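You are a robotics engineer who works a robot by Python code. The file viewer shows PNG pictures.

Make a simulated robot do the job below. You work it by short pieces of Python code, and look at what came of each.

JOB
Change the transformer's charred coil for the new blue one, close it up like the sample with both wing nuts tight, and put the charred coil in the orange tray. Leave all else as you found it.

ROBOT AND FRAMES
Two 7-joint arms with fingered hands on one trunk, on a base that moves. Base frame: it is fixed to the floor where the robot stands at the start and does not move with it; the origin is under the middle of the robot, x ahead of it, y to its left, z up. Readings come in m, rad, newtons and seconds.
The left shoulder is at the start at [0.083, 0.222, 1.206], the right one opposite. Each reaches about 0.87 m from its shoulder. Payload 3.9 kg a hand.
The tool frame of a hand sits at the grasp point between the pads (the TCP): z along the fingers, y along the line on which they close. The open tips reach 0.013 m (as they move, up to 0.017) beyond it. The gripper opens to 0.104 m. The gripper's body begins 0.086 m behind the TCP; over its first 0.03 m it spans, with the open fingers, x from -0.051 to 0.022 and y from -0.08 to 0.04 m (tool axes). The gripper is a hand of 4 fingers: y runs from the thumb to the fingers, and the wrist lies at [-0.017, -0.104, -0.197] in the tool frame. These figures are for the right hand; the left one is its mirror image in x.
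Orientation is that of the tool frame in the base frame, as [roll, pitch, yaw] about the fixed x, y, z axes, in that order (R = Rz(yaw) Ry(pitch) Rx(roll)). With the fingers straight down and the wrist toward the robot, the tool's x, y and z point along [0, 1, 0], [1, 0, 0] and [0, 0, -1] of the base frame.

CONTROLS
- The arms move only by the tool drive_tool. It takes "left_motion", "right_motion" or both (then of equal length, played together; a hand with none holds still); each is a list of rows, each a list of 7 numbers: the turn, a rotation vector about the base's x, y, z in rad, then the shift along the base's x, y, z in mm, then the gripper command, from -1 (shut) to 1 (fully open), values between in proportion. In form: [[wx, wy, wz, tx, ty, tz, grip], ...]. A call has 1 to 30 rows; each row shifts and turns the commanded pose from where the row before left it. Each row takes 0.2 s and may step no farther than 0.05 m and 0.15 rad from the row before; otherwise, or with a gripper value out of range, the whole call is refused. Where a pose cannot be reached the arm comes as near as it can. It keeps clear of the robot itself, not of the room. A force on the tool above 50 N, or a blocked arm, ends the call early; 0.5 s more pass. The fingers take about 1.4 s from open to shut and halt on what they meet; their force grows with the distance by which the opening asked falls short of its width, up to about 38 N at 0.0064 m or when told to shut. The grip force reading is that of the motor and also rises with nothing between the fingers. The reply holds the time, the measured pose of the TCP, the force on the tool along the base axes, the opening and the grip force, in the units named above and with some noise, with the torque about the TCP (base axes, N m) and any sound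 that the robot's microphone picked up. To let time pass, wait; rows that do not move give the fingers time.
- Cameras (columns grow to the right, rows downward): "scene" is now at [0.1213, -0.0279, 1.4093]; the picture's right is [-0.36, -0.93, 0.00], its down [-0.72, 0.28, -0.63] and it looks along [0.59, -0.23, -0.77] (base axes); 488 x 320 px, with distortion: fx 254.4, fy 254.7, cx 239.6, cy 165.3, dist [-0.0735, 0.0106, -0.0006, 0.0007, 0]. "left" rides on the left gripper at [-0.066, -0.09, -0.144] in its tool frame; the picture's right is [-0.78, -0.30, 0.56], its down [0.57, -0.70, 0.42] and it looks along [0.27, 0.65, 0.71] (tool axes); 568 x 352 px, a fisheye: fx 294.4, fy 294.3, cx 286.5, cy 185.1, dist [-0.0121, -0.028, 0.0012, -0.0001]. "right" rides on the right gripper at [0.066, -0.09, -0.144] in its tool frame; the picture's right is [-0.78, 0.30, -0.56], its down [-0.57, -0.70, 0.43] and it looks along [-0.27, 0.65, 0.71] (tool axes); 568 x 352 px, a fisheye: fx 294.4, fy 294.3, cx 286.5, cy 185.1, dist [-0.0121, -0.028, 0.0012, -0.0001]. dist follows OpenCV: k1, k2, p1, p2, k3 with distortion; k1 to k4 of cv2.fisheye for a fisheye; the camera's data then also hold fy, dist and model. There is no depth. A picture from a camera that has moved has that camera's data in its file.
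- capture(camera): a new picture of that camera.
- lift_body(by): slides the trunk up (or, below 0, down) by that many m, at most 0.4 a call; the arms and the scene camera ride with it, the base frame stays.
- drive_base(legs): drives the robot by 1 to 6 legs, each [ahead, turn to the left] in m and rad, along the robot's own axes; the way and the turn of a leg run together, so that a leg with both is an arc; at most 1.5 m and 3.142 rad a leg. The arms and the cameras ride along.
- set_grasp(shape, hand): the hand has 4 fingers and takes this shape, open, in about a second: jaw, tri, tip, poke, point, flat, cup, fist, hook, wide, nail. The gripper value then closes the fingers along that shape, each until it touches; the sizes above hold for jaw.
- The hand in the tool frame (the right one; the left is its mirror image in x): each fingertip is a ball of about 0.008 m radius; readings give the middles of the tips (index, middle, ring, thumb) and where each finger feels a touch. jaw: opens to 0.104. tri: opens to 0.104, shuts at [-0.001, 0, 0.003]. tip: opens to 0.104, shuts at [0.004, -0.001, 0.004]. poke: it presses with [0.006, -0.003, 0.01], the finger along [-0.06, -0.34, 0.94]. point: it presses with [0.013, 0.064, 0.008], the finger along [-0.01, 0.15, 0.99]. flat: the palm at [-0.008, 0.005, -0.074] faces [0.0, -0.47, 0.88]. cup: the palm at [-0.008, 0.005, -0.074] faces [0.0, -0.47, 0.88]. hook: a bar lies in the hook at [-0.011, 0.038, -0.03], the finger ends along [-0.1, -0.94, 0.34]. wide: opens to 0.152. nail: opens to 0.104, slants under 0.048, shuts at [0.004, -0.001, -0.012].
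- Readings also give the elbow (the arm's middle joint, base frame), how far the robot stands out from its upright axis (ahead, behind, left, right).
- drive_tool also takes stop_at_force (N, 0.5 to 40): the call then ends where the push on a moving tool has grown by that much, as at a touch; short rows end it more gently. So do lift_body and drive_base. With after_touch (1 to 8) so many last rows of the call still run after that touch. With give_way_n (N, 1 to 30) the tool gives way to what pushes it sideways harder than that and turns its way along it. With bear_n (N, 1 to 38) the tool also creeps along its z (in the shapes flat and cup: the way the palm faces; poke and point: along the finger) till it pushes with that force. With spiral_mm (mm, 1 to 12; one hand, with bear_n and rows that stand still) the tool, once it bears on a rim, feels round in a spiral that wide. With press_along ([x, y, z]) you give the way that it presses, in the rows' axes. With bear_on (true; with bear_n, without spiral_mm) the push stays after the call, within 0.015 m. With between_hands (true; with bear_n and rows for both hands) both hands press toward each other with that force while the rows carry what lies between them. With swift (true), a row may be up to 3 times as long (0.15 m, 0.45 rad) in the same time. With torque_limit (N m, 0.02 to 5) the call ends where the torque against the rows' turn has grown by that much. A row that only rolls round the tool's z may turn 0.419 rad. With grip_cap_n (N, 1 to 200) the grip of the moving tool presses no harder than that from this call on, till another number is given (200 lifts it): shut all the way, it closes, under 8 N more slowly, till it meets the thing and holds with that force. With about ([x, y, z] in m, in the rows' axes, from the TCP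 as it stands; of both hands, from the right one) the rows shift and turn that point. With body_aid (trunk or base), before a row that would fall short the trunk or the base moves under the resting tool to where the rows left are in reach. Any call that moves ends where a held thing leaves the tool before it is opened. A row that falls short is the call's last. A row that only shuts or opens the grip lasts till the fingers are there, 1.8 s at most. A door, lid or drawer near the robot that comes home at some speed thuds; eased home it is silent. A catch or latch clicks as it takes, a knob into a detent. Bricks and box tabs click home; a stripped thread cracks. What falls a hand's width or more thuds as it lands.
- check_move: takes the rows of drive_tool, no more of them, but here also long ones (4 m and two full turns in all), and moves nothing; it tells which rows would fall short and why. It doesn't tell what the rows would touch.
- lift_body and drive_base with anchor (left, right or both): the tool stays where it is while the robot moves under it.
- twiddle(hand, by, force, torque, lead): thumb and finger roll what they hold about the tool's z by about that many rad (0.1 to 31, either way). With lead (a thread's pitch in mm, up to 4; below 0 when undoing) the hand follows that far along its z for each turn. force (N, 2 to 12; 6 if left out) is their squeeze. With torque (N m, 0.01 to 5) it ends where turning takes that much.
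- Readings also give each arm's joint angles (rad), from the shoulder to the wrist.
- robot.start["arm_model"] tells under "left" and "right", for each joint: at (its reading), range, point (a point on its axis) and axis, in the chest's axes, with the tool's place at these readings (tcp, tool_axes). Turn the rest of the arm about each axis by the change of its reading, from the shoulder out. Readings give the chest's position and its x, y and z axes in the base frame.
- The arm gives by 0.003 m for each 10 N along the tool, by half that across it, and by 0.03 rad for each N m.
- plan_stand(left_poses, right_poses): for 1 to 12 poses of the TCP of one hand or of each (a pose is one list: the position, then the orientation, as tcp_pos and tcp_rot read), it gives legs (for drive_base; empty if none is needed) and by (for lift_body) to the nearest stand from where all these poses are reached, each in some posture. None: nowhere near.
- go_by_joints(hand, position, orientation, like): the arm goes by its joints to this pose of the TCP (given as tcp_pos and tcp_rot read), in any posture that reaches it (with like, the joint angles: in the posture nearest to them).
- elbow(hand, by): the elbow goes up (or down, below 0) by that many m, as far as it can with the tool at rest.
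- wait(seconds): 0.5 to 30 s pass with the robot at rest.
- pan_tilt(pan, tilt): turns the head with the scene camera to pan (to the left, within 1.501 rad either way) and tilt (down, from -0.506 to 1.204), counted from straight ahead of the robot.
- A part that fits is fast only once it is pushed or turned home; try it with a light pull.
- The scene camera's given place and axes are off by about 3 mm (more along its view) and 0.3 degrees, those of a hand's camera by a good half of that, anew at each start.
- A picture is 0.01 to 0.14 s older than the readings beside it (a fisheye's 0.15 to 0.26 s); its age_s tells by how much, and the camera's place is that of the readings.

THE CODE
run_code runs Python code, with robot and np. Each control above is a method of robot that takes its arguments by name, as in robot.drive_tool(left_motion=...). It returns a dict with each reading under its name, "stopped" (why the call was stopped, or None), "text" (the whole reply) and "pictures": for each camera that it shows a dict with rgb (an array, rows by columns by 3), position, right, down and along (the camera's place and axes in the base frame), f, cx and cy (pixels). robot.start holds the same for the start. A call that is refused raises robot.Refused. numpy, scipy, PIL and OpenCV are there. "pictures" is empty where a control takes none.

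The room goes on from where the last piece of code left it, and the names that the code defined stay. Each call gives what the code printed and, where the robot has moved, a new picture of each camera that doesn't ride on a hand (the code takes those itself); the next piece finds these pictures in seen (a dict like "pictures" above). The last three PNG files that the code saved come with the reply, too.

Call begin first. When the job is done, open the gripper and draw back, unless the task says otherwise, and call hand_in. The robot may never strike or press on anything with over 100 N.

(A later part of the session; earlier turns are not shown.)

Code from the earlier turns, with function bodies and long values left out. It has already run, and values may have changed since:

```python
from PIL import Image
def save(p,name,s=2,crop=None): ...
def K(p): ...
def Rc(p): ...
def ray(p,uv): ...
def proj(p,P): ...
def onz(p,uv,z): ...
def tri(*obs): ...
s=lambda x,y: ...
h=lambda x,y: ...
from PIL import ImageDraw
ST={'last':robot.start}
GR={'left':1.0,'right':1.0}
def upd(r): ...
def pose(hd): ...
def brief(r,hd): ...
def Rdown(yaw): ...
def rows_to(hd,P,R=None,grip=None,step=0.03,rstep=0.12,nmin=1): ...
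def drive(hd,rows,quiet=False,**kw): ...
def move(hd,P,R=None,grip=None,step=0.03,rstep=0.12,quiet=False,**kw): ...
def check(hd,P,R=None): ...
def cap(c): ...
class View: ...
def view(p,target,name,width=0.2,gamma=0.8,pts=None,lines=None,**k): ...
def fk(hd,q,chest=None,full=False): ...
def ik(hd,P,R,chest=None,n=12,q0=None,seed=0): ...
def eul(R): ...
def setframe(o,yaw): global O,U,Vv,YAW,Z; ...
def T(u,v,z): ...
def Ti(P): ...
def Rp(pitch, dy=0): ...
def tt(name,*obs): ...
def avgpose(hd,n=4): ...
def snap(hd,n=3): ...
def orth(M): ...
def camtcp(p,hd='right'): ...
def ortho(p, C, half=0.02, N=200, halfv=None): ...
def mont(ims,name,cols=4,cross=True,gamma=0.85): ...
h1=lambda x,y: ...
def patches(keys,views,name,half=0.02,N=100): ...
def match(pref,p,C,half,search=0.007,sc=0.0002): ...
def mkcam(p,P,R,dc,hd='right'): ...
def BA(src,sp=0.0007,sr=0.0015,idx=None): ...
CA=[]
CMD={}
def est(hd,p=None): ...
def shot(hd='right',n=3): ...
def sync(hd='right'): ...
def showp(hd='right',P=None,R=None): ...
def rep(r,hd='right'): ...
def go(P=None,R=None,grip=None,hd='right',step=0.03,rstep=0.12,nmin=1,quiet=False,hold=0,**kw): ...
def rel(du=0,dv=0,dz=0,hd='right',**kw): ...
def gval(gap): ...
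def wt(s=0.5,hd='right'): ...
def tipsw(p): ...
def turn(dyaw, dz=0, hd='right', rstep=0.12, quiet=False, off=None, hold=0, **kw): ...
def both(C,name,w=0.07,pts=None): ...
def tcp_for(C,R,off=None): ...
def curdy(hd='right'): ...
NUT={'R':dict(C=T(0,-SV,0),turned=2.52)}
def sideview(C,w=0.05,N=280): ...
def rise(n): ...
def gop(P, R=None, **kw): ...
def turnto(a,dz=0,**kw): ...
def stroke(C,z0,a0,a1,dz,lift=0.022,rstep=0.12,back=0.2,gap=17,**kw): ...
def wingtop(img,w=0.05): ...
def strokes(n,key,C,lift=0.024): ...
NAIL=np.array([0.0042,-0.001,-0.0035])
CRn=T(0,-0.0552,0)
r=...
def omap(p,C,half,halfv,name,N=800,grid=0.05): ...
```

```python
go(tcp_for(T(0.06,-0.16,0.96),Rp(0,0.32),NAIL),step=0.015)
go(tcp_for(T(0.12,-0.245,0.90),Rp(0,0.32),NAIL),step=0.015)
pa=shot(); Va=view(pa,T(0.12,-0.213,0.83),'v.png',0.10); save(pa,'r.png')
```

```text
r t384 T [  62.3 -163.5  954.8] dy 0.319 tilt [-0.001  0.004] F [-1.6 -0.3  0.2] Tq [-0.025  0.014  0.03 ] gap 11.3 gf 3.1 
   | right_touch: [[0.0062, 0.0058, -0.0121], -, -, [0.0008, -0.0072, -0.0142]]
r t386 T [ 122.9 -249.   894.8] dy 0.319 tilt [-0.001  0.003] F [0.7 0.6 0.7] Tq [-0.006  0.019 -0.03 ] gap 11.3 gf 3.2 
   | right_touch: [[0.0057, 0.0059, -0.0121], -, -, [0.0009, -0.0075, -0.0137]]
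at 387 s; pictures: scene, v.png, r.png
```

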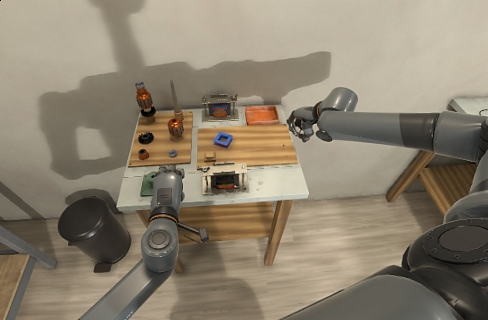

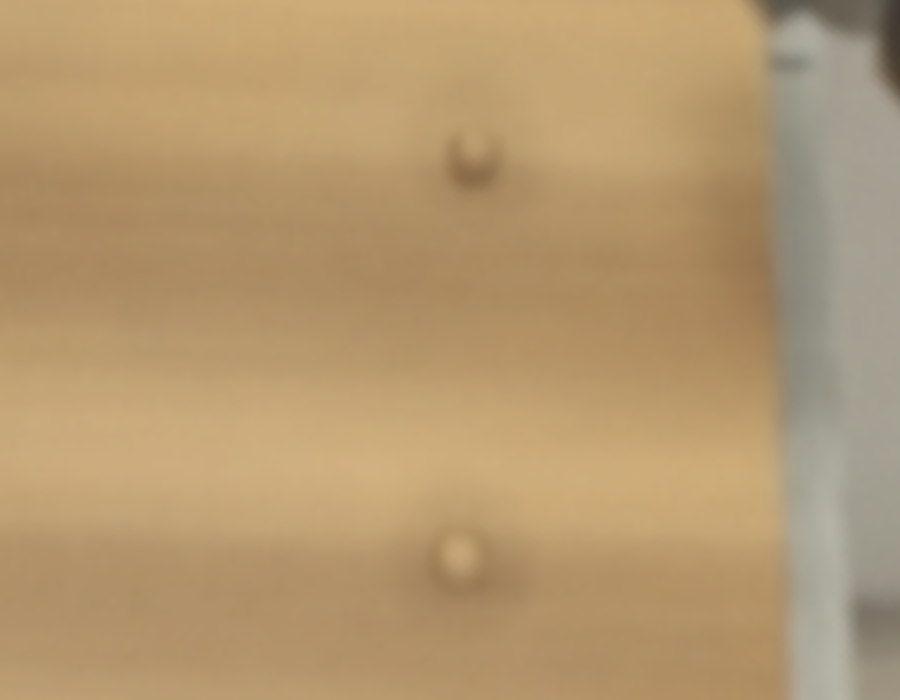

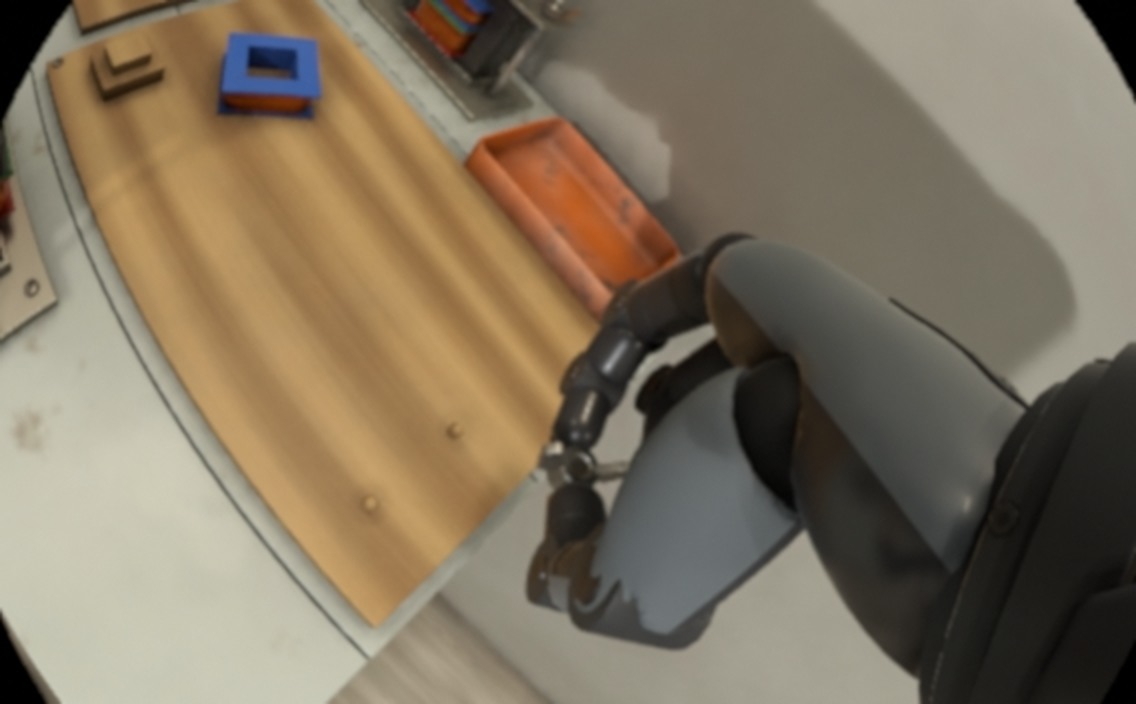

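```python
PK1=T(0.105,-0.18,0)
go(tcp_for(PK1+Z*0.87,Rp(0,0.32),NAIL),step=0.012)
go(tcp_for(PK1+Z*0.84,Rp(0,0.32),NAIL),step=0.005,stop_at_force=2.5)
r=rel(dz=-18,step=0.001,stop_at_force=2.0)
wt()
p=shot(); view(p,PK1+Z*0.835,'v.png',0.07)
```

```text
r t388 T [ 107.5 -183.   863.9] dy 0.318 tilt [-0.002  0.001] F [ 0.8  0.6 -0.8] Tq [ 0.007  0.012 -0.01 ] gap 11.3 gf 2.7 
   | right_touch: [[0.0064, 0.0054, -0.0118], -, -, [0.0009, -0.0071, -0.0142]]
r t390 T [ 107.4 -183.5  833.5] dy 0.319 tilt [-0.001  0.003] F [-0.5 -1.  -0.2] Tq [0.03 0.04 0.03] gap 11.3 gf 3.1 
   | right_touch: [[0.0056, 0.0061, -0.0119], -, -, [0.0018, -0.0068, -0.014]]
r t394 T [ 108.3 -183.5  823.1] dy 0.320 tilt [-0.001  0.004] F [0.2 0.8 0.9] Tq [ 0.022 -0.004  0.02 ] gap 11.5 gf 2.9 STOP: stopped in row 15 (right hand): the force on the tool changed by as much as was asked; the commanded pose now lies on the row's line, as far along as the tool got
   | right_touch: [[0.007, 0.0069, -0.0106], -, -, [0.0007, -0.0068, -0.0137]]
   | stopped in row 15 (right hand): the force on the tool changed by as much as was asked; the commanded pose now lies on the row's line, as far along as the tool got
r t394 T [ 108.4 -183.5  823.3] dy 0.320 tilt [-0.001  0.004] F [ 1.2 -0.2  0.8] Tq [0.014 0.025 0.   ] gap 11.5 gf 3.6 
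   | right_mean force: [0.01, -0.16, 0.98]
   | right_touch: [[0.0067, 0.0079, -0.0109], -, -, [0.0029, -0.0069, -0.0136]]
at 395 s; pictures: scene, v.png
```

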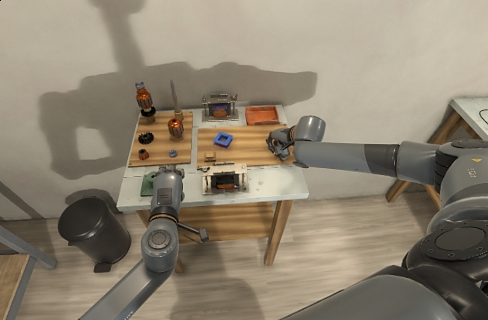

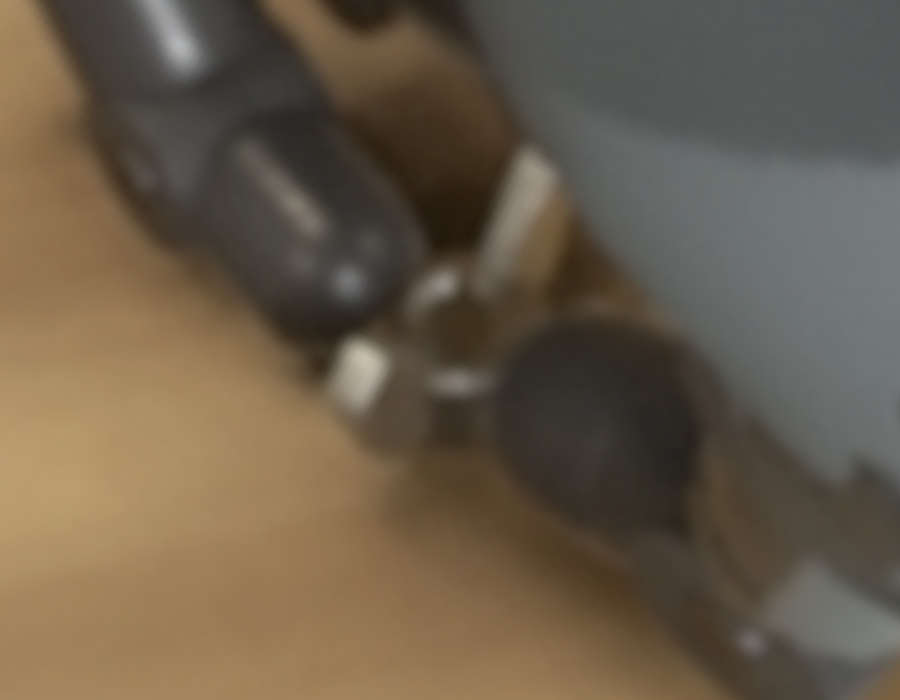

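```python
PARK={'R':dict(tcp=est('right'))}
go(grip=gval(19),hold=2)
gop(CMD['right'][0]+Z*0.04,step=0.006)
p=shot(); PARK['R']['pic']=p
view(p,PK1+Z*0.835,'v.png',0.07); mont([ortho(p,PK1+Z*0.835,0.025,400),ortho(p,PK1+Z*0.843,0.025,400)],'m.png')
```

```text
r t396 T [ 108.2 -183.5  823. ] dy 0.320 tilt [-0.001  0.004] F [ 0.7 -0.4  0.7] Tq [-0.001  0.041  0.01 ] gap 19.8 gf 0.1 
   | right_mean force: [-0.07, -0.06, 0.93]
   | right_touch: [-, -, -, [0.0046, -0.012, -0.0047]]
r t398 T [ 107.5 -183.4  862.8] dy 0.320 tilt [0.    0.002] F [ 0.7 -0.3  0.1] Tq [ 0.032 -0.001  0.03 ] gap 19.6 gf 0.0
at 399 s; pictures: scene, v.png, m.png
```

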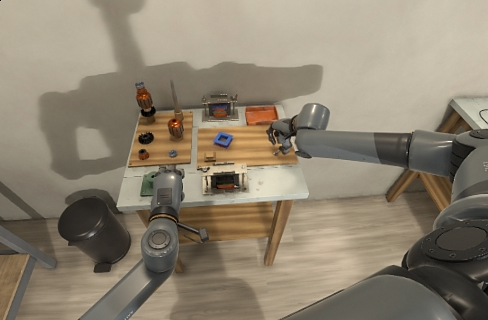

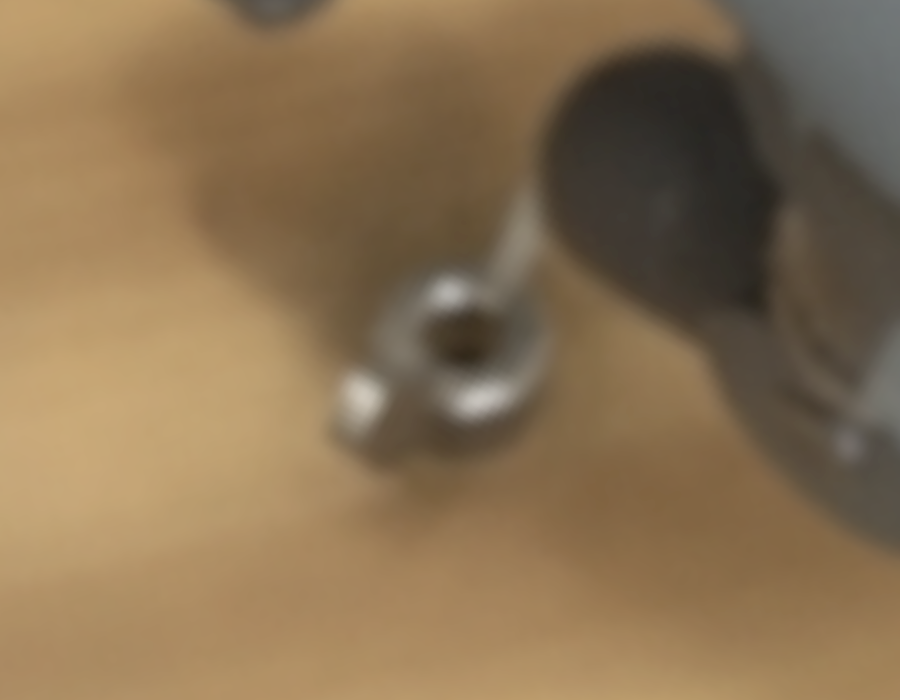

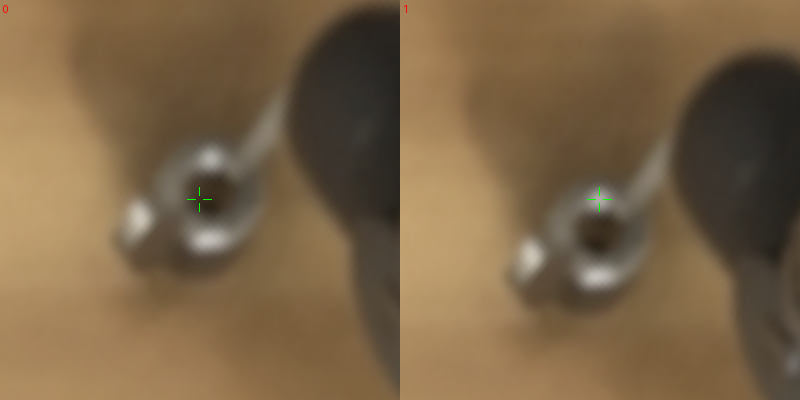

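```python
go(T(-0.055,0.18,0.915),hd='left',step=0.02)
go(T(0.09,-0.16,0.97),Rp(0,0.2),step=0.025,quiet=True)
r=upd(robot.set_grasp(shape='tip',hand='right')); go(grip=gval(17),grip_cap_n=200,hold=1,quiet=True)
go(tcp_for(T(0,0.0,0.965),Rp(0,-0.3)),Rp(0,-0.3),quiet=True)
pa=shot()
go(tcp_for(T(0,0.056,0.955),Rp(0,0.3)),Rp(0,0.3))
pb=shot(); PLfix=shot('left')
ims=[]
for C in (T(0,0.056,0.913),T(0,0.056,0.898),T(0,-0.0552,0.913),T(0,-0.0552,0.898)): ims+=[ortho(p,C,0.025,280) for p in (pa,pb,CA[1],CA[2])]
mont(ims[:8]+[ims[8],ims[12]],'m.png',4); print(ST['last']['right_joint angles'])
```

```text
l t400 T [-53.9 181.6 916. ] dy 0.004 tilt [ 0.718 -0.003] F [0.2 0.1 0.1] Tq [ 0.022 -0.004 -0.01 ] gap 4.8 gf 0.1 
r t408 T [  0.7  53.6 958.5] dy 0.303 tilt [-0.002 -0.004] F [ 0.6  0.5 -0.1] Tq [0.023 0.028 0.   ] gap 15.1 gf 0.1 
[0.848, 0.958, -1.18, 2.005, 0.51, -1.225, 1.332]
at 409 s; pictures: scene, m.png
```

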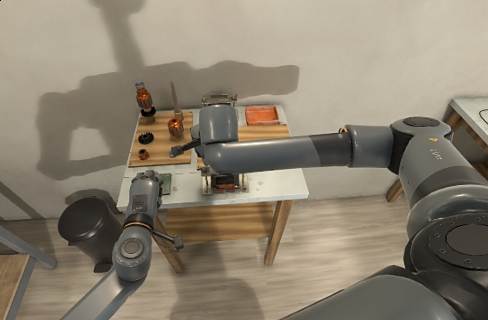

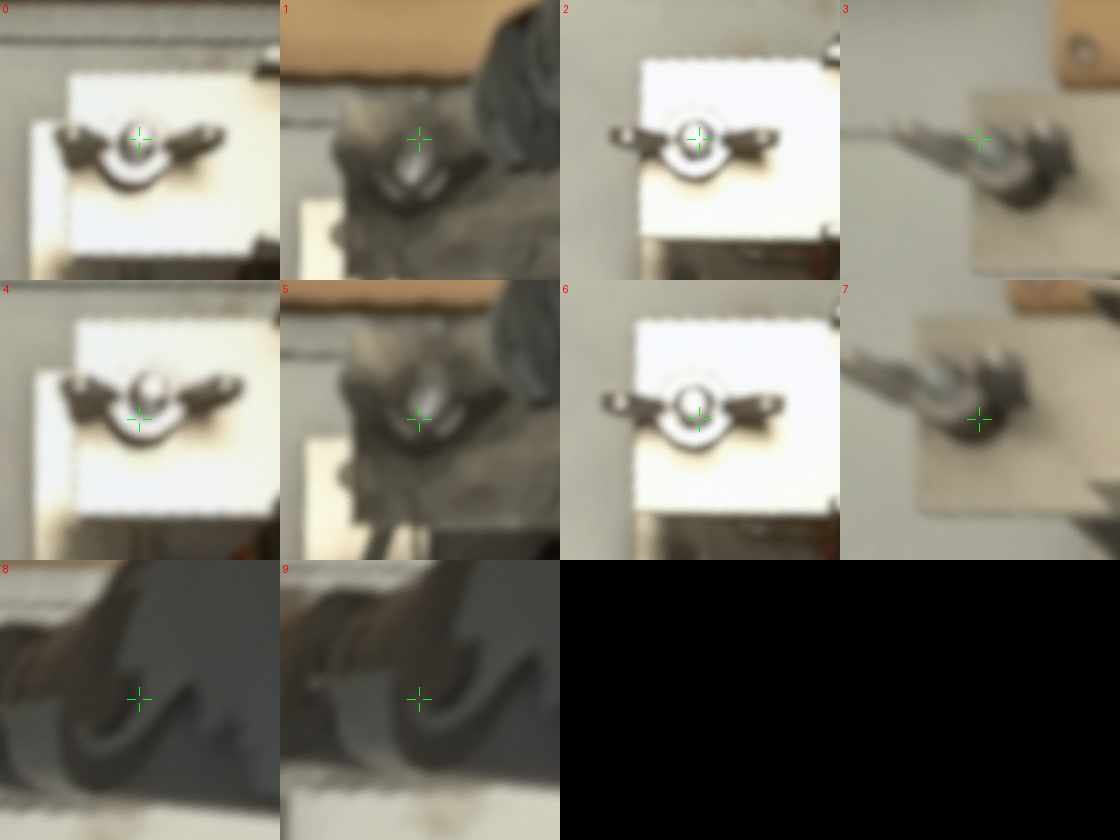

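```python
CLn=T(0,0.0562,0); NUT['L']=dict(turned=0.0)
def tq(n=5):
    a=[];f=[];g=[]
    for i in range(n):
        r=upd(robot.wait(seconds=0.5)); a.append(r['right_ft_torque'][2]); f.append(r['right_mean force']); g.append(r['right_gripper_force'])
    return np.mean(a),np.array([U,Vv,Z])@np.mean(f,0),np.mean(g),r['right_finger_gap'],r.get('right_touch')
SV0=sideview(CLn+Z*0.91)
sync()
gop(tcp_for(CLn+Z*0.93,Rp(0,0.45)),Rp(0,0.45),quiet=True)
r=go(tcp_for(CLn+Z*0.9095,Rp(0,0.45)),step=0.004,stop_at_force=3)
turnto(0.72,rstep=0.06,quiet=True)
ims=[SV0]
for i in range(12):
    r=turnto(curdy()+0.035,quiet=True); t=tq(); print('%.3f tq %.3f'%(curdy(),t[0]),np.round(t[1],1),t[2:])
    if i%3==2: ims.append(sideview(CLn+Z*0.91))
    if abs(t[0])>0.3: break
mont(ims,'m.png',4)
```

```text
r t412 T [  3.1  52.3 912.3] dy 0.448 tilt [-0.003  0.006] F [-0.4 -0.7 -0.5] Tq [-0.007 -0.012  0.02 ] gap 15.1 gf 0.0 
0.755 tq -0.012 [0.6 0.1 0. ] (np.float64(0.08), 0.016, [[0.0129, 0.011, 0.0042], None, None, None])
0.790 tq -0.038 [0.7 0.5 0.2] (np.float64(0.04), 0.0166, [[0.0128, 0.011, 0.0034], None, None, [-0.0049, -0.014, 0.0027]])
0.825 tq -0.012 [0.1 0.4 0.4] (np.float64(2.04), 0.0127, [[0.0055, 0.0067, 0.0076], None, None, [-0.0017, -0.0055, 0.0049]])
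0.860 tq -0.008 [-0.1  0.2  0.1] (np.float64(0.1), 0.0185, None)
0.895 tq 0.008 [ 0.  -0.2 -0.1] (np.float64(0.04), 0.0185, None)
0.930 tq -0.008 [ 0.1 -0.1  0.1] (np.float64(0.08), 0.0185, None)
0.965 tq -0.008 [ 0.1 -0.1 -0.2] (np.float64(0.08), 0.0185, None)
1.000 tq 0.002 [ 0.1 -0.1  0. ] (np.float64(0.04), 0.0188, None)
1.035 tq 0.002 [ 0.3  0.1 -0.1] (np.float64(0.06000000000000001), 0.019, None)
1.070 tq -0.002 [0.2 0.1 0.1] (np.float64(0.06000000000000001), 0.0177, [[0.0129, 0.0104, 0.0041], None, None, None])
1.105 tq -0.018 [ 0.3  0.2 -0.1] (np.float64(0.02), 0.0162, [[0.0124, 0.011, 0.0044], None, None, [-0.0066, -0.0115, 0.0031]])
1.140 tq -0.034 [0.2 0.2 0.2] (np.float64(0.08), 0.0156, [[0.0129, 0.0113, 0.0048], None, None, [-0.0063, -0.0121, 0.0034]])
at 453 s; pictures: scene, m.png
```

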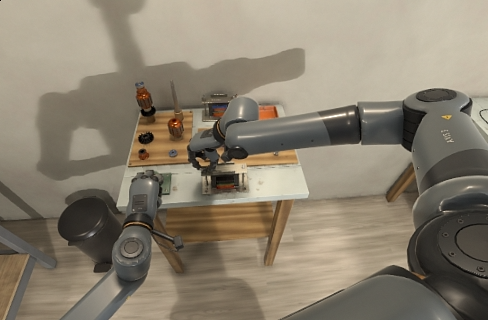

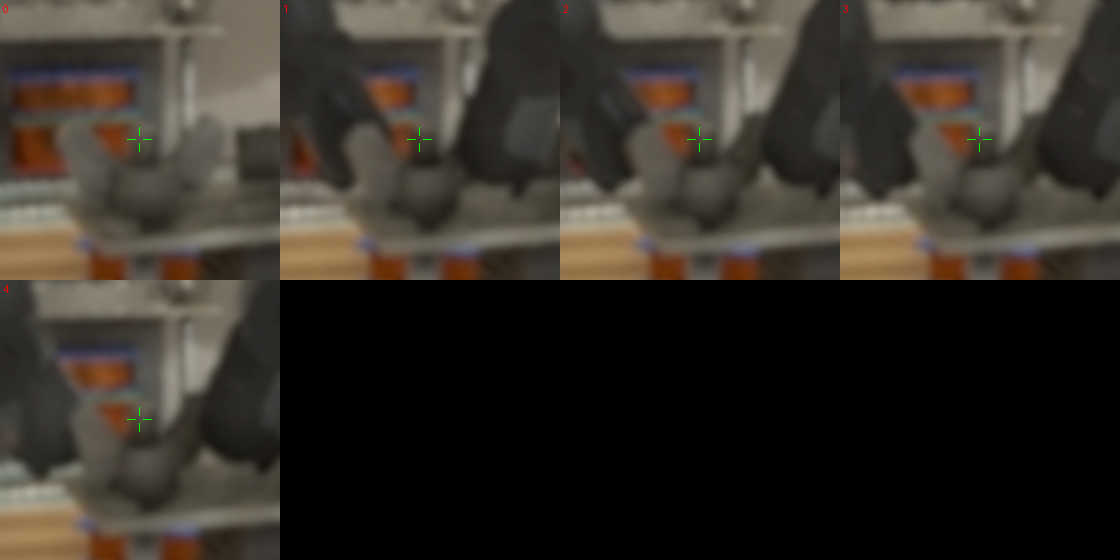

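```python
turnto(2.79,dz=0.2,rstep=0.1); NUT['L']['turned']=1.93
GR['right']=gval(21); turnto(2.59,quiet=True)
gop(tcp_for(CLn+Z*0.935,CMD['right'][1]),step=0.008,quiet=True)
def lowelbow(zmax=1.25):
    r=ST['last']
    if r['right_elbow'][2]>zmax:
        r=upd(robot.elbow(hand='right',by=float(1.19-r['right_elbow'][2]))); sync()
def stroke(C,z0,a0,a1,dz,lift=0.024,rstep=0.12,back=0.2,gap=17,**kw):
    assert Ti(CMD['right'][0])[2]>z0+0.0035+0.017
    GR['right']=gval(gap)
    if (curdy()-1.0)*(a0-1.0)<0:
        turnto(1.0,rstep=0.15,quiet=True); lowelbow(1.22)
    turnto(a0,rstep=0.15,quiet=True)
    gop(tcp_for(C+Z*(z0+lift),Rp(0,a0)),Rp(0,a0),quiet=True)
    r=go(tcp_for(C+Z*z0,Rp(0,a0)),step=0.005,stop_at_force=3,quiet=True)
    if r['stopped']: return False
    r=turnto(a1,dz=dz,rstep=rstep,**kw)
    ok=not r['stopped']
    GR['right']=gval(gap+4)
    turnto(a1-np.sign(a1-a0)*back,quiet=True)
    gop(tcp_for(C+Z*(z0+lift+dz/1000),CMD['right'][1]),step=0.008,quiet=True)
    return ok
def rise(n): return min(NUT[n]['turned']/(2*np.pi),4)*0.0008*0.6+0.0005
SVs=[sideview(CLn+Z*0.91)]+strokes(4,'L',CLn); mont(SVs,'m.png',4)
```

```text
r t456 T [  1.2  59.6 912.3] dy 2.793 tilt [-0.002 -0.005] F [-1.1 -0.3 -0.1] Tq [-0.018  0.026  0.   ] gap 18.1 gf 0.0 
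   | right_touch: [[0.0105, 0.0108, 0.0042], -, -, [-0.0055, -0.0121, 0.0027]]
r t474 T [ -0.6  60.8 912.5] dy 2.795 tilt [-0.003  0.002] F [ 0.5 -1.9  0.8] Tq [ 0.008 -0.029 -0.02 ] gap 16.1 gf 0.9 
   | right_touch: [[0.0122, 0.0095, 0.0035], -, -, [-0.0023, -0.0116, 0.0046]]
turns 0.81 [12.14, 2.5] [1.169, 0.642, -1.131, 1.129, 1.983, -1.525, -1.682]
r t490 T [  0.4  60.3 912.8] dy 2.798 tilt [-0.004  0.008] F [ 0.8 -0.8  0.6] Tq [-0.006  0.019 -0.03 ] gap 11.3 gf 1.2 
   | right_touch: [[0.0104, 0.008, 0.0038], -, -, [-0.0012, -0.0102, 0.0047]]
turns 1.31 [12.14, 3.39] [1.211, 0.66, -1.21, 1.131, 2.051, -1.491, -1.7]
r t508 T [  0.2  59.9 914.4] dy 2.784 tilt [-0.002 -0.001] F [-1.  -0.3  0.7] Tq [ 0.003 -0.01  -0.04 ] gap 17.5 gf 0.1 
   | right_touch: [[0.0105, 0.0109, 0.0033], -, -, [-0.0061, -0.0126, 0.0029]]
turns 1.81 [12.14, 3.93] [1.168, 0.648, -1.131, 1.14, 1.984, -1.52, -1.676]
r t525 T [ -0.3  60.3 913.3] dy 2.794 tilt [-0.006  0.001] F [-3.6 -0.8 -3. ] Tq [ 0.022 -0.004 -0.01 ] gap 16.0 gf 0.0 
   | right_touch: [[0.0086, 0.0117, 0.0034], -, -, [-0.0038, -0.0143, 0.0024]]
r t527 T [  0.1  59.4 928.1] dy 2.597 tilt [-0.004  0.001] F [-0.5  0.7 -0.2] Tq [0.001 0.032 0.   ] gap 22.7 gf 0.1 STOP: stopped in row 3 (right hand): the held thing left the tool; the commanded pose is now the measured one
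   | stopped in row 3 (right hand): the held thing left the tool; the commanded pose is now the measured one
turns 2.31 [12.14, 4.82] [1.168, 0.635, -1.124, 1.121, 1.976, -1.538, -1.684]
at 528 s; pictures: scene, m.png
```

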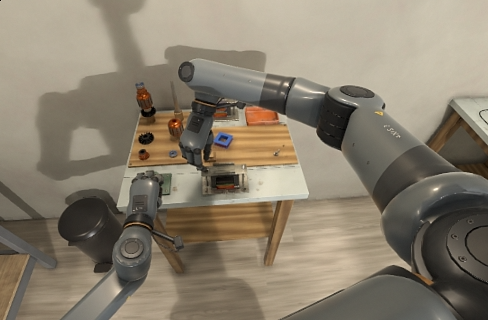

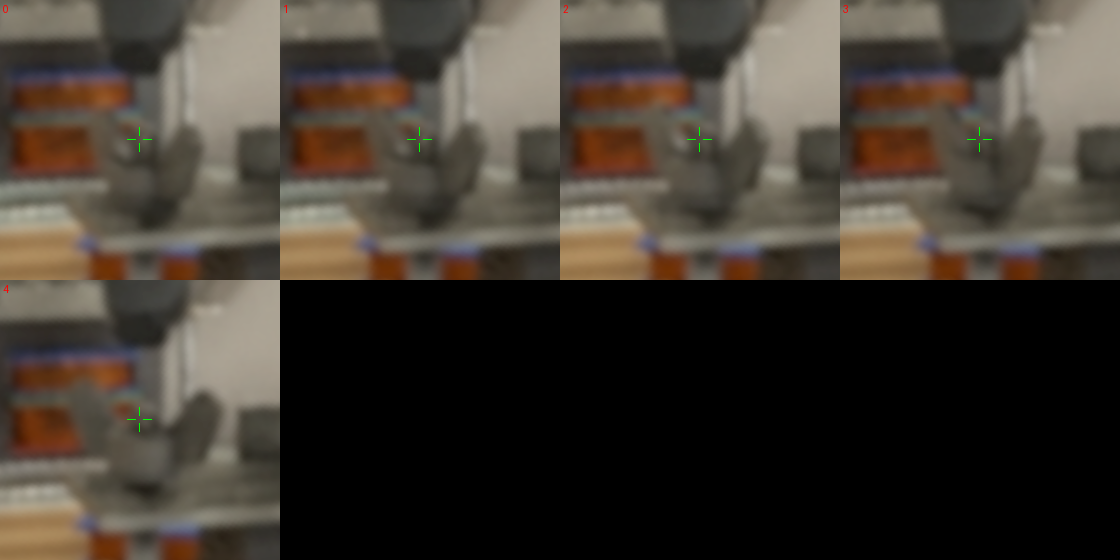

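```python
SVs=strokes(4,'L',CLn); mont(SVs,'m.png',4)
```

```text
r t542 T [  1.1  59.7 915.9] dy 2.793 tilt [-0.002  0.002] F [0.7 0.4 0.4] Tq [-0.021 -0.037  0.01 ] gap 16.8 gf 3.1 
   | right_touch: [[0.0115, 0.0078, 0.003], -, -, [-0.0008, -0.0082, 0.0042]]
turns 2.81 [12.14, 5.18] [1.223, 0.658, -1.218, 1.124, 2.056, -1.494, -1.696]
r t560 T [  0.3  59.1 915.4] dy 2.793 tilt [-0.003  0.006] F [-0.9  0.5 -0.7] Tq [-0.01  -0.003 -0.03 ] gap 17.9 gf 0.1 
   | right_touch: [[0.0108, 0.0115, 0.0027], -, -, [-0.0061, -0.0127, 0.003]]
turns 3.31 [12.14, 5.18] [1.164, 0.641, -1.126, 1.129, 1.974, -1.527, -1.681]
r t578 T [  1.3  60.3 914.3] dy 2.796 tilt [-0.002  0.004] F [0.  1.4 0.2] Tq [-0.023 -0.028 -0.04 ] gap 17.5 gf 3.2 
   | right_touch: [[0.0121, 0.0084, 0.0033], -, -, [0.0011, -0.0077, 0.0038]]
turns 3.81 [12.14, 5.89] [1.161, 0.635, -1.115, 1.122, 1.969, -1.538, -1.686]
r t596 T [ -0.6  60.5 914.1] dy 2.794 tilt [-0.004  0.006] F [ 1.8 -0.  -1.1] Tq [-0.014 -0.025  0.01 ] gap 9.8 gf 0.0 
   | right_touch: [-, -, -, [0.0005, -0.0083, 0.0033]]
turns 4.31 [12.14, 6.61] [1.162, 0.639, -1.115, 1.129, 1.969, -1.536, -1.679]
at 599 s; pictures: scene, m.png
```

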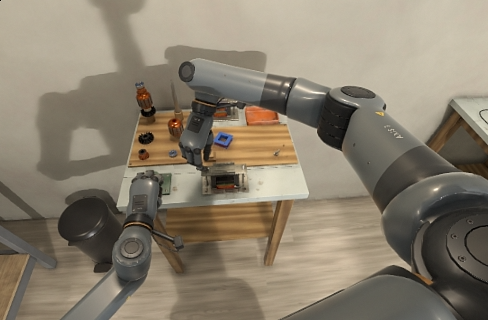

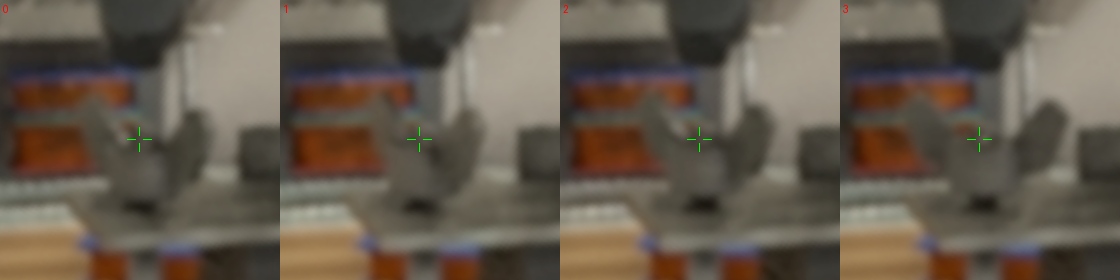

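```python
ok=stroke(CLn,0.9112,-0.5,1.15,0,lift=0.026)
lowelbow(1.22)
gop(tcp_for(CLn+Z*0.945,Rp(0,0.0)),Rp(0,0.0),quiet=True)
r=upd(robot.set_grasp(shape='nail',hand='right')); go(grip=gval(21),hold=1)
gop(tcp_for(CLn+Z*0.945-0.02*Vv,Rp(0,-0.3),NAIL),Rp(0,-0.3))
pr=shot(); mont([ortho(pr,CLn+Z*0.918,0.025,500),ortho(pr,CLn+Z*0.909,0.025,500)],'m.png')
```

```text
r t610 T [  3.9  56.1 914.5] dy 1.156 tilt [0.001 0.003] F [ 1.3 -0.6  0. ] Tq [ 0.015 -0.016  0.   ] gap 17.2 gf 0.0 
r t618 T [  0.3  51.3 946.6] dy 0.002 tilt [-0.    -0.002] F [ 0.1 -0.2 -1. ] Tq [ 0.015 -0.016  0.03 ] gap 21.4 gf 0.0 
   | right_mean force: [-0.01, -0.12, 0.01]
r t619 T [  0.1  31.5 940.6] dy -0.302 tilt [-0.004 -0.004] F [-0.1  0.8 -0.3] Tq [ 0.004  0.022 -0.01 ] gap 21.3 gf 0.0
at 619 s; pictures: scene, m.png
```

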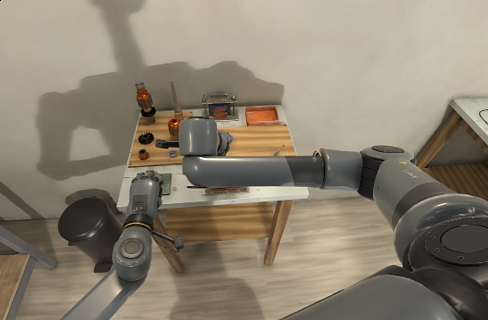

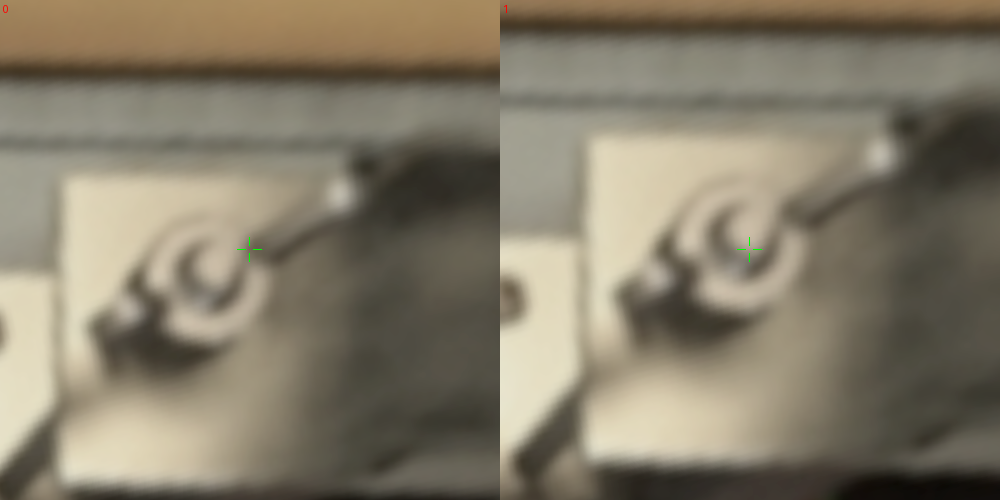

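```python
CLn=T(0,0.0566,0)
gop(tcp_for(CLn+Z*0.93,Rp(0,0.18),NAIL),Rp(0,0.18),quiet=True); sync()
r=go(tcp_for(CLn+Z*0.9015,Rp(0,0.18),NAIL),Rp(0,0.18),step=0.004,stop_at_force=3)
r=go(grip=-1,grip_cap_n=5,hold=3); print(r['right_fingertips'])
wt(0.5)
r=rel(dz=4,step=0.001,stop_at_force=3)
if not r['stopped']: r=rel(dz=16,step=0.002,stop_at_force=3)
pl,pr,va,vb=both(CLn+Z*0.915,'b.png')
```

```text
r t622 T [  0.6  52.9 897.6] dy 0.179 tilt [-0.001 -0.003] F [0.3 0.4 0.3] Tq [ 0.018 -0.026  0.   ] gap 21.3 gf 0.1 
r t624 T [  1.4  53.3 897.5] dy 0.178 tilt [-0.001 -0.004] F [0.4 0.4 0.4] Tq [-0.016 -0.015 -0.02 ] gap 10.0 gf 5.0 
   | right_mean force: [0.97, 0.32, 0.07]
   | right_touch: [[0.0074, 0.0058, -0.011], -, -, [0.002, -0.0056, -0.0128]]
[[0.0079, 0.0119, -0.012], [-0.0117, -0.0025, -0.0536], [-0.0302, -0.0068, -0.061], [0.0014, -0.0127, -0.0142]]
r t625 T [  1.4  53.3 897.5] dy 0.178 tilt [-0.001 -0.004] F [ 0.7  0.7 -0.8] Tq [-0.006  0.019 -0.05 ] gap 9.6 gf 5.2 
   | right_mean force: [1.62, 0.62, 0.53]
   | right_touch: [[0.0062, 0.0063, -0.0106], -, -, [0.0021, -0.0059, -0.0133]]
r t626 T [  2.3  52.7 902.1] dy 0.179 tilt [ 0.    -0.004] F [-0.2  0.7 -0.1] Tq [ 0.011  0.034 -0.02 ] gap 9.5 gf 5.0 
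   | right_touch: [[0.0069, 0.0062, -0.012], -, -, [0.002, -0.0059, -0.0126]]
r t628 T [  2.1  52.1 917.7] dy 0.178 tilt [ 0.    -0.003] F [-0.1  0.4 -0.7] Tq [ 0.023  0.028 -0.02 ] gap 9.5 gf 4.9 
   | right_touch: [[0.0065, 0.0062, -0.0124], -, -, [0.0025, -0.0055, -0.0133]]
at 629 s; pictures: scene, b.png
```

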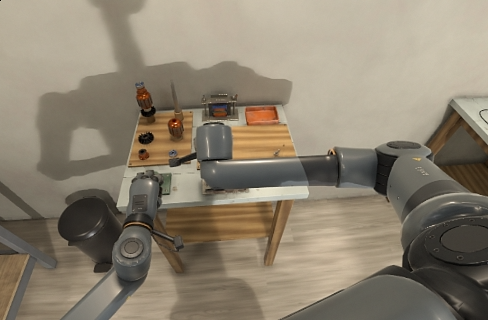

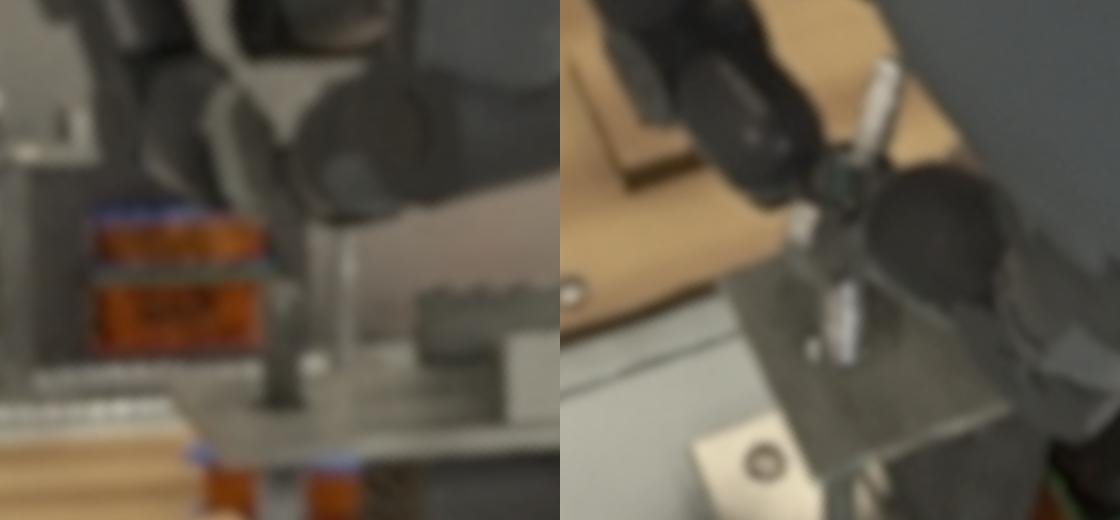

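```python
rel(dz=35,step=0.01,quiet=True)
PK2=T(0.195,-0.175,0)
go(tcp_for(T(0.06,-0.08,0.955),Rp(0,0.18),NAIL),step=0.02,quiet=True)
go(tcp_for(PK2+Z*0.90,Rp(0,0.18),NAIL),step=0.02)
go(tcp_for(PK2+Z*0.836,Rp(0,0.18),NAIL),step=0.005,stop_at_force=2.5)
r=rel(dz=-14,step=0.001,stop_at_force=2.0)
PARK['L']=dict(tcp=est('right'))
p=shot(); view(p,PK2+Z*0.835,'v0.png',0.07,W=600,H=500)
assert Ti(CMD['right'][0])[2]<0.826
go(grip=gval(19),hold=2)
gop(CMD['right'][0]+Z*0.05,step=0.006)
p=shot(); PARK['L']['pic']=p
mont([ortho(p,PK2+Z*0.835,0.025,400),ortho(p,PK1+Z*0.835,0.025,400)],'m.png')
```

```text
r t634 T [ 197.1 -178.3  897.2] dy 0.179 tilt [-0.001  0.005] F [ 0.7  0.  -0.7] Tq [-0.051 -0.004  0.03 ] gap 9.1 gf 5.4 
   | right_touch: [[0.0076, 0.0062, -0.0101], -, -, [0.001, -0.0066, -0.0133]]
r t638 T [ 196.8 -178.4  834. ] dy 0.178 tilt [0.001 0.005] F [ 1.2 -0.8 -0.7] Tq [ 0.04 -0.03  0.04] gap 9.5 gf 4.7 
   | right_touch: [[0.0066, 0.0058, -0.0121], -, -, [0.002, -0.0054, -0.0129]]
r t641 T [ 197.9 -179.6  823. ] dy 0.178 tilt [0.001 0.004] F [-0.1  0.4  0.7] Tq [ 0.006 -0.019  0.01 ] gap 9.7 gf 5.1 STOP: stopped in row 13 (right hand): the force on the tool changed by as much as was asked; the commanded pose now lies on the row's line, as far along as the tool got
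   | right_touch: [[0.0064, 0.0061, -0.0107], -, -, [0.0011, -0.006, -0.0139]]
   | stopped in row 13 (right hand): the force on the tool changed by as much as was asked; the commanded pose now lies on the row's line, as far along as the tool got
r t643 T [ 198.  -179.9  822.8] dy 0.178 tilt [0.001 0.003] F [-0.5 -0.3  0.2] Tq [ 0.025 -0.014 -0.01 ] gap 18.7 gf 0.1 
   | right_mean force: [-0.36, 0.02, 0.62]
r t646 T [ 196.4 -180.3  874.2] dy 0.178 tilt [0.    0.004] F [ 0.3 -0.4  0.8] Tq [-0.029 -0.008  0.   ] gap 19.4 gf 0.2
at 646 s; pictures: scene, v0.png, m.png
```

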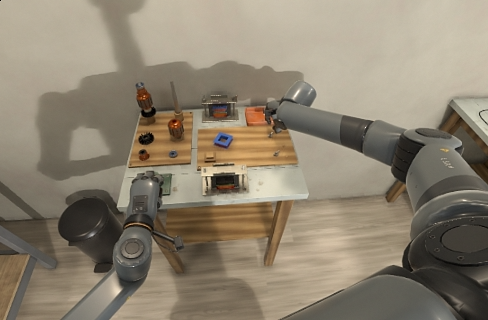

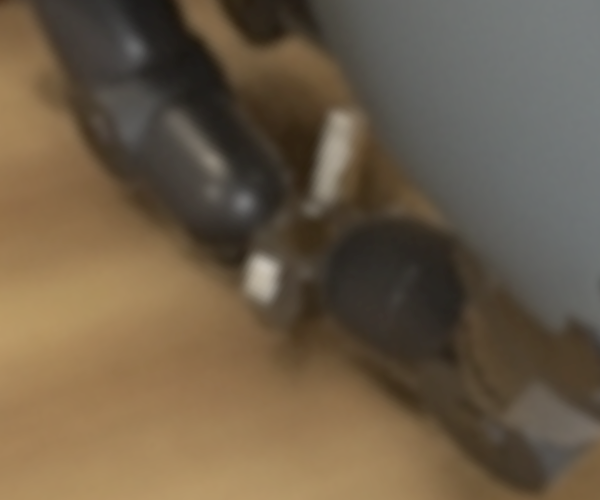

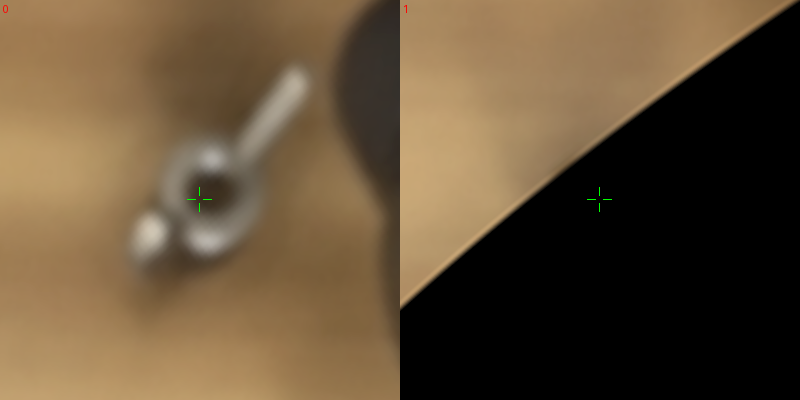

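```python
go(T(0.15,-0.15,0.96),Rp(0,0.1),step=0.025,quiet=True)
go(T(-0.04,0.15,0.915),hd='left',step=0.02,quiet=True)
r=upd(robot.set_grasp(shape='tri',hand='right')); go(grip=gval(48),grip_cap_n=200,hold=1,quiet=True); print(ST['last']['right_fingertips'])
go(T(0.0,-0.09,0.95),Rp(0,-0.3),quiet=True); pa=shot()
go(T(0.0,0.0,0.95),Rp(0,0.0)); pb=shot(); PLfix=shot('left')
im1=ortho(pa,T(0,0,0.898),0.03,400,0.08); im2=ortho(pb,T(0,0,0.898),0.03,400,0.08)
mont([im1,im2],'m.png',1)
view(PLfix,T(0,0,0.88),'v.png',0.18)
```

```text
[[0.0098, 0.031, 0.0052], [-0.0113, 0.0328, 0.0041], [-0.0305, -0.0065, -0.0545], [-0.001, -0.0333, 0.0035]]
r t655 T [  0.3  -0.7 950.2] dy 0.002 tilt [-0.006 -0.002] F [ 0.  -0.5 -0.1] Tq [-0.01  -0.003 -0.03 ] gap 47.8 gf 0.0
at 656 s; pictures: scene, m.png, v.png
```

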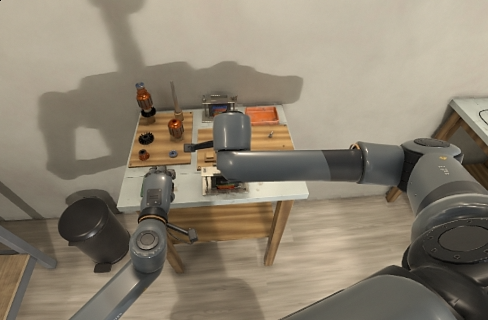

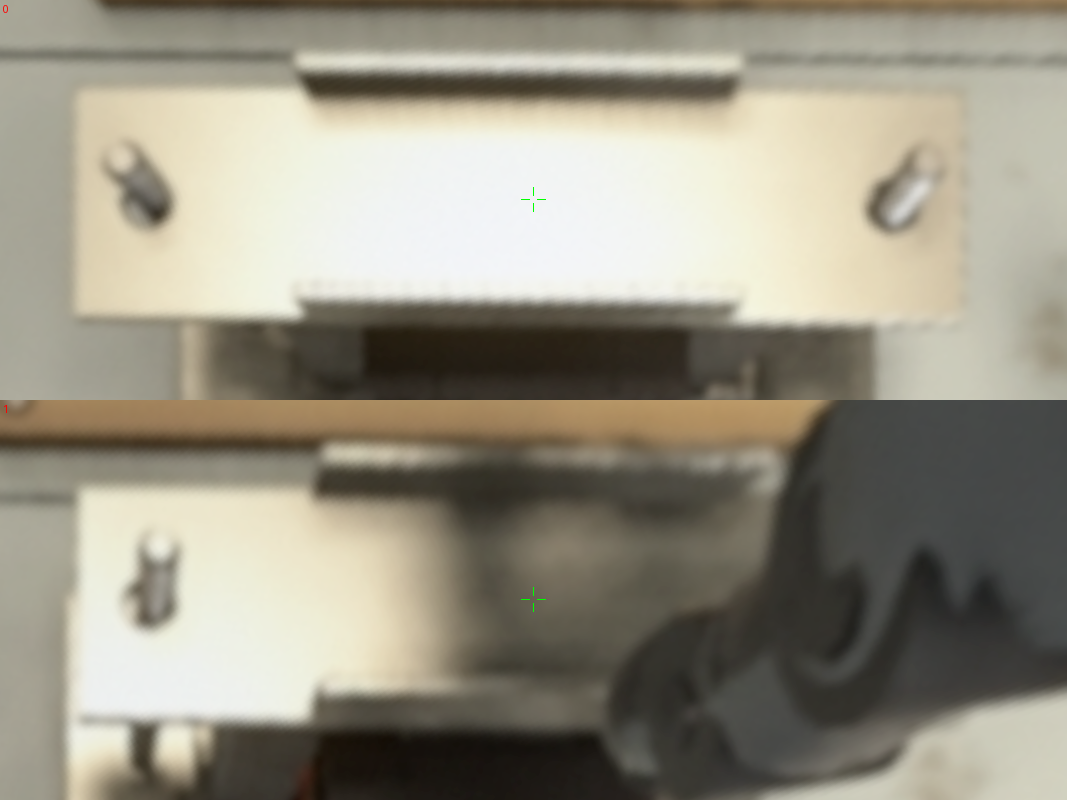

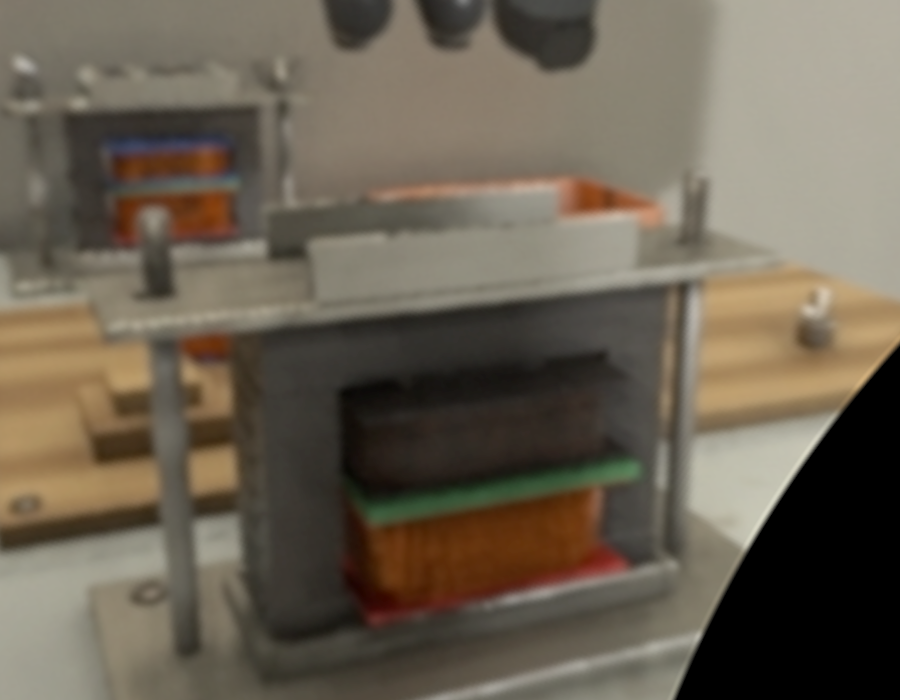

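```python
TRI=np.array([-0.0005,-0.0007,0.0035])
sync()
go(tcp_for(T(-0.0005,0.0015,0.925),Rp(0,-0.003),TRI),Rp(0,-0.003),quiet=True)
r=go(tcp_for(T(-0.0005,0.0015,0.9025),Rp(0,-0.003),TRI),step=0.004,stop_at_force=3)
r=go(grip=-1,grip_cap_n=10,hold=4); print(r['right_fingertips'])
wt(1)
pl,pr,va,vb=both(T(0,0,0.9),'b.png',0.16)
```

```text
r t658 T [ -0.6   2.2 906.8] dy -0.001 tilt [ 0.004 -0.008] F [-0.1  0.1  0.4] Tq [ 0.023  0.028 -0.02 ] gap 47.9 gf 0.0 
r t660 T [  0.4   2.  906.9] dy -0.001 tilt [ 0.004 -0.007] F [2.8 0.1 0. ] Tq [-0.019 -0.006 -0.01 ] gap 31.9 gf 9.4 
   | right_mean force: [1.25, -0.13, -0.04]
   | right_touch: [[0.0089, 0.0162, 0.0036], [-0.0114, 0.0172, 0.0041], -, [0.0004, -0.0179, 0.0013]]
[[0.0085, 0.023, 0.0045], [-0.0114, 0.0223, 0.0041], [-0.0304, -0.0071, -0.0617], [0.0001, -0.0244, 0.002]]
r t661 T [  0.4   2.  906.9] dy -0.001 tilt [ 0.004 -0.007] F [ 2.4 -0.   0.4] Tq [-0.021 -0.037  0.04 ] gap 31.9 gf 10.2 
   | right_mean force: [2.72, -0.65, 0.02]
   | right_touch: [[0.0094, 0.0164, 0.0036], [-0.0104, 0.0165, 0.0041], -, [-0.0001, -0.0183, 0.0013]]
at 662 s; pictures: scene, b.png
```

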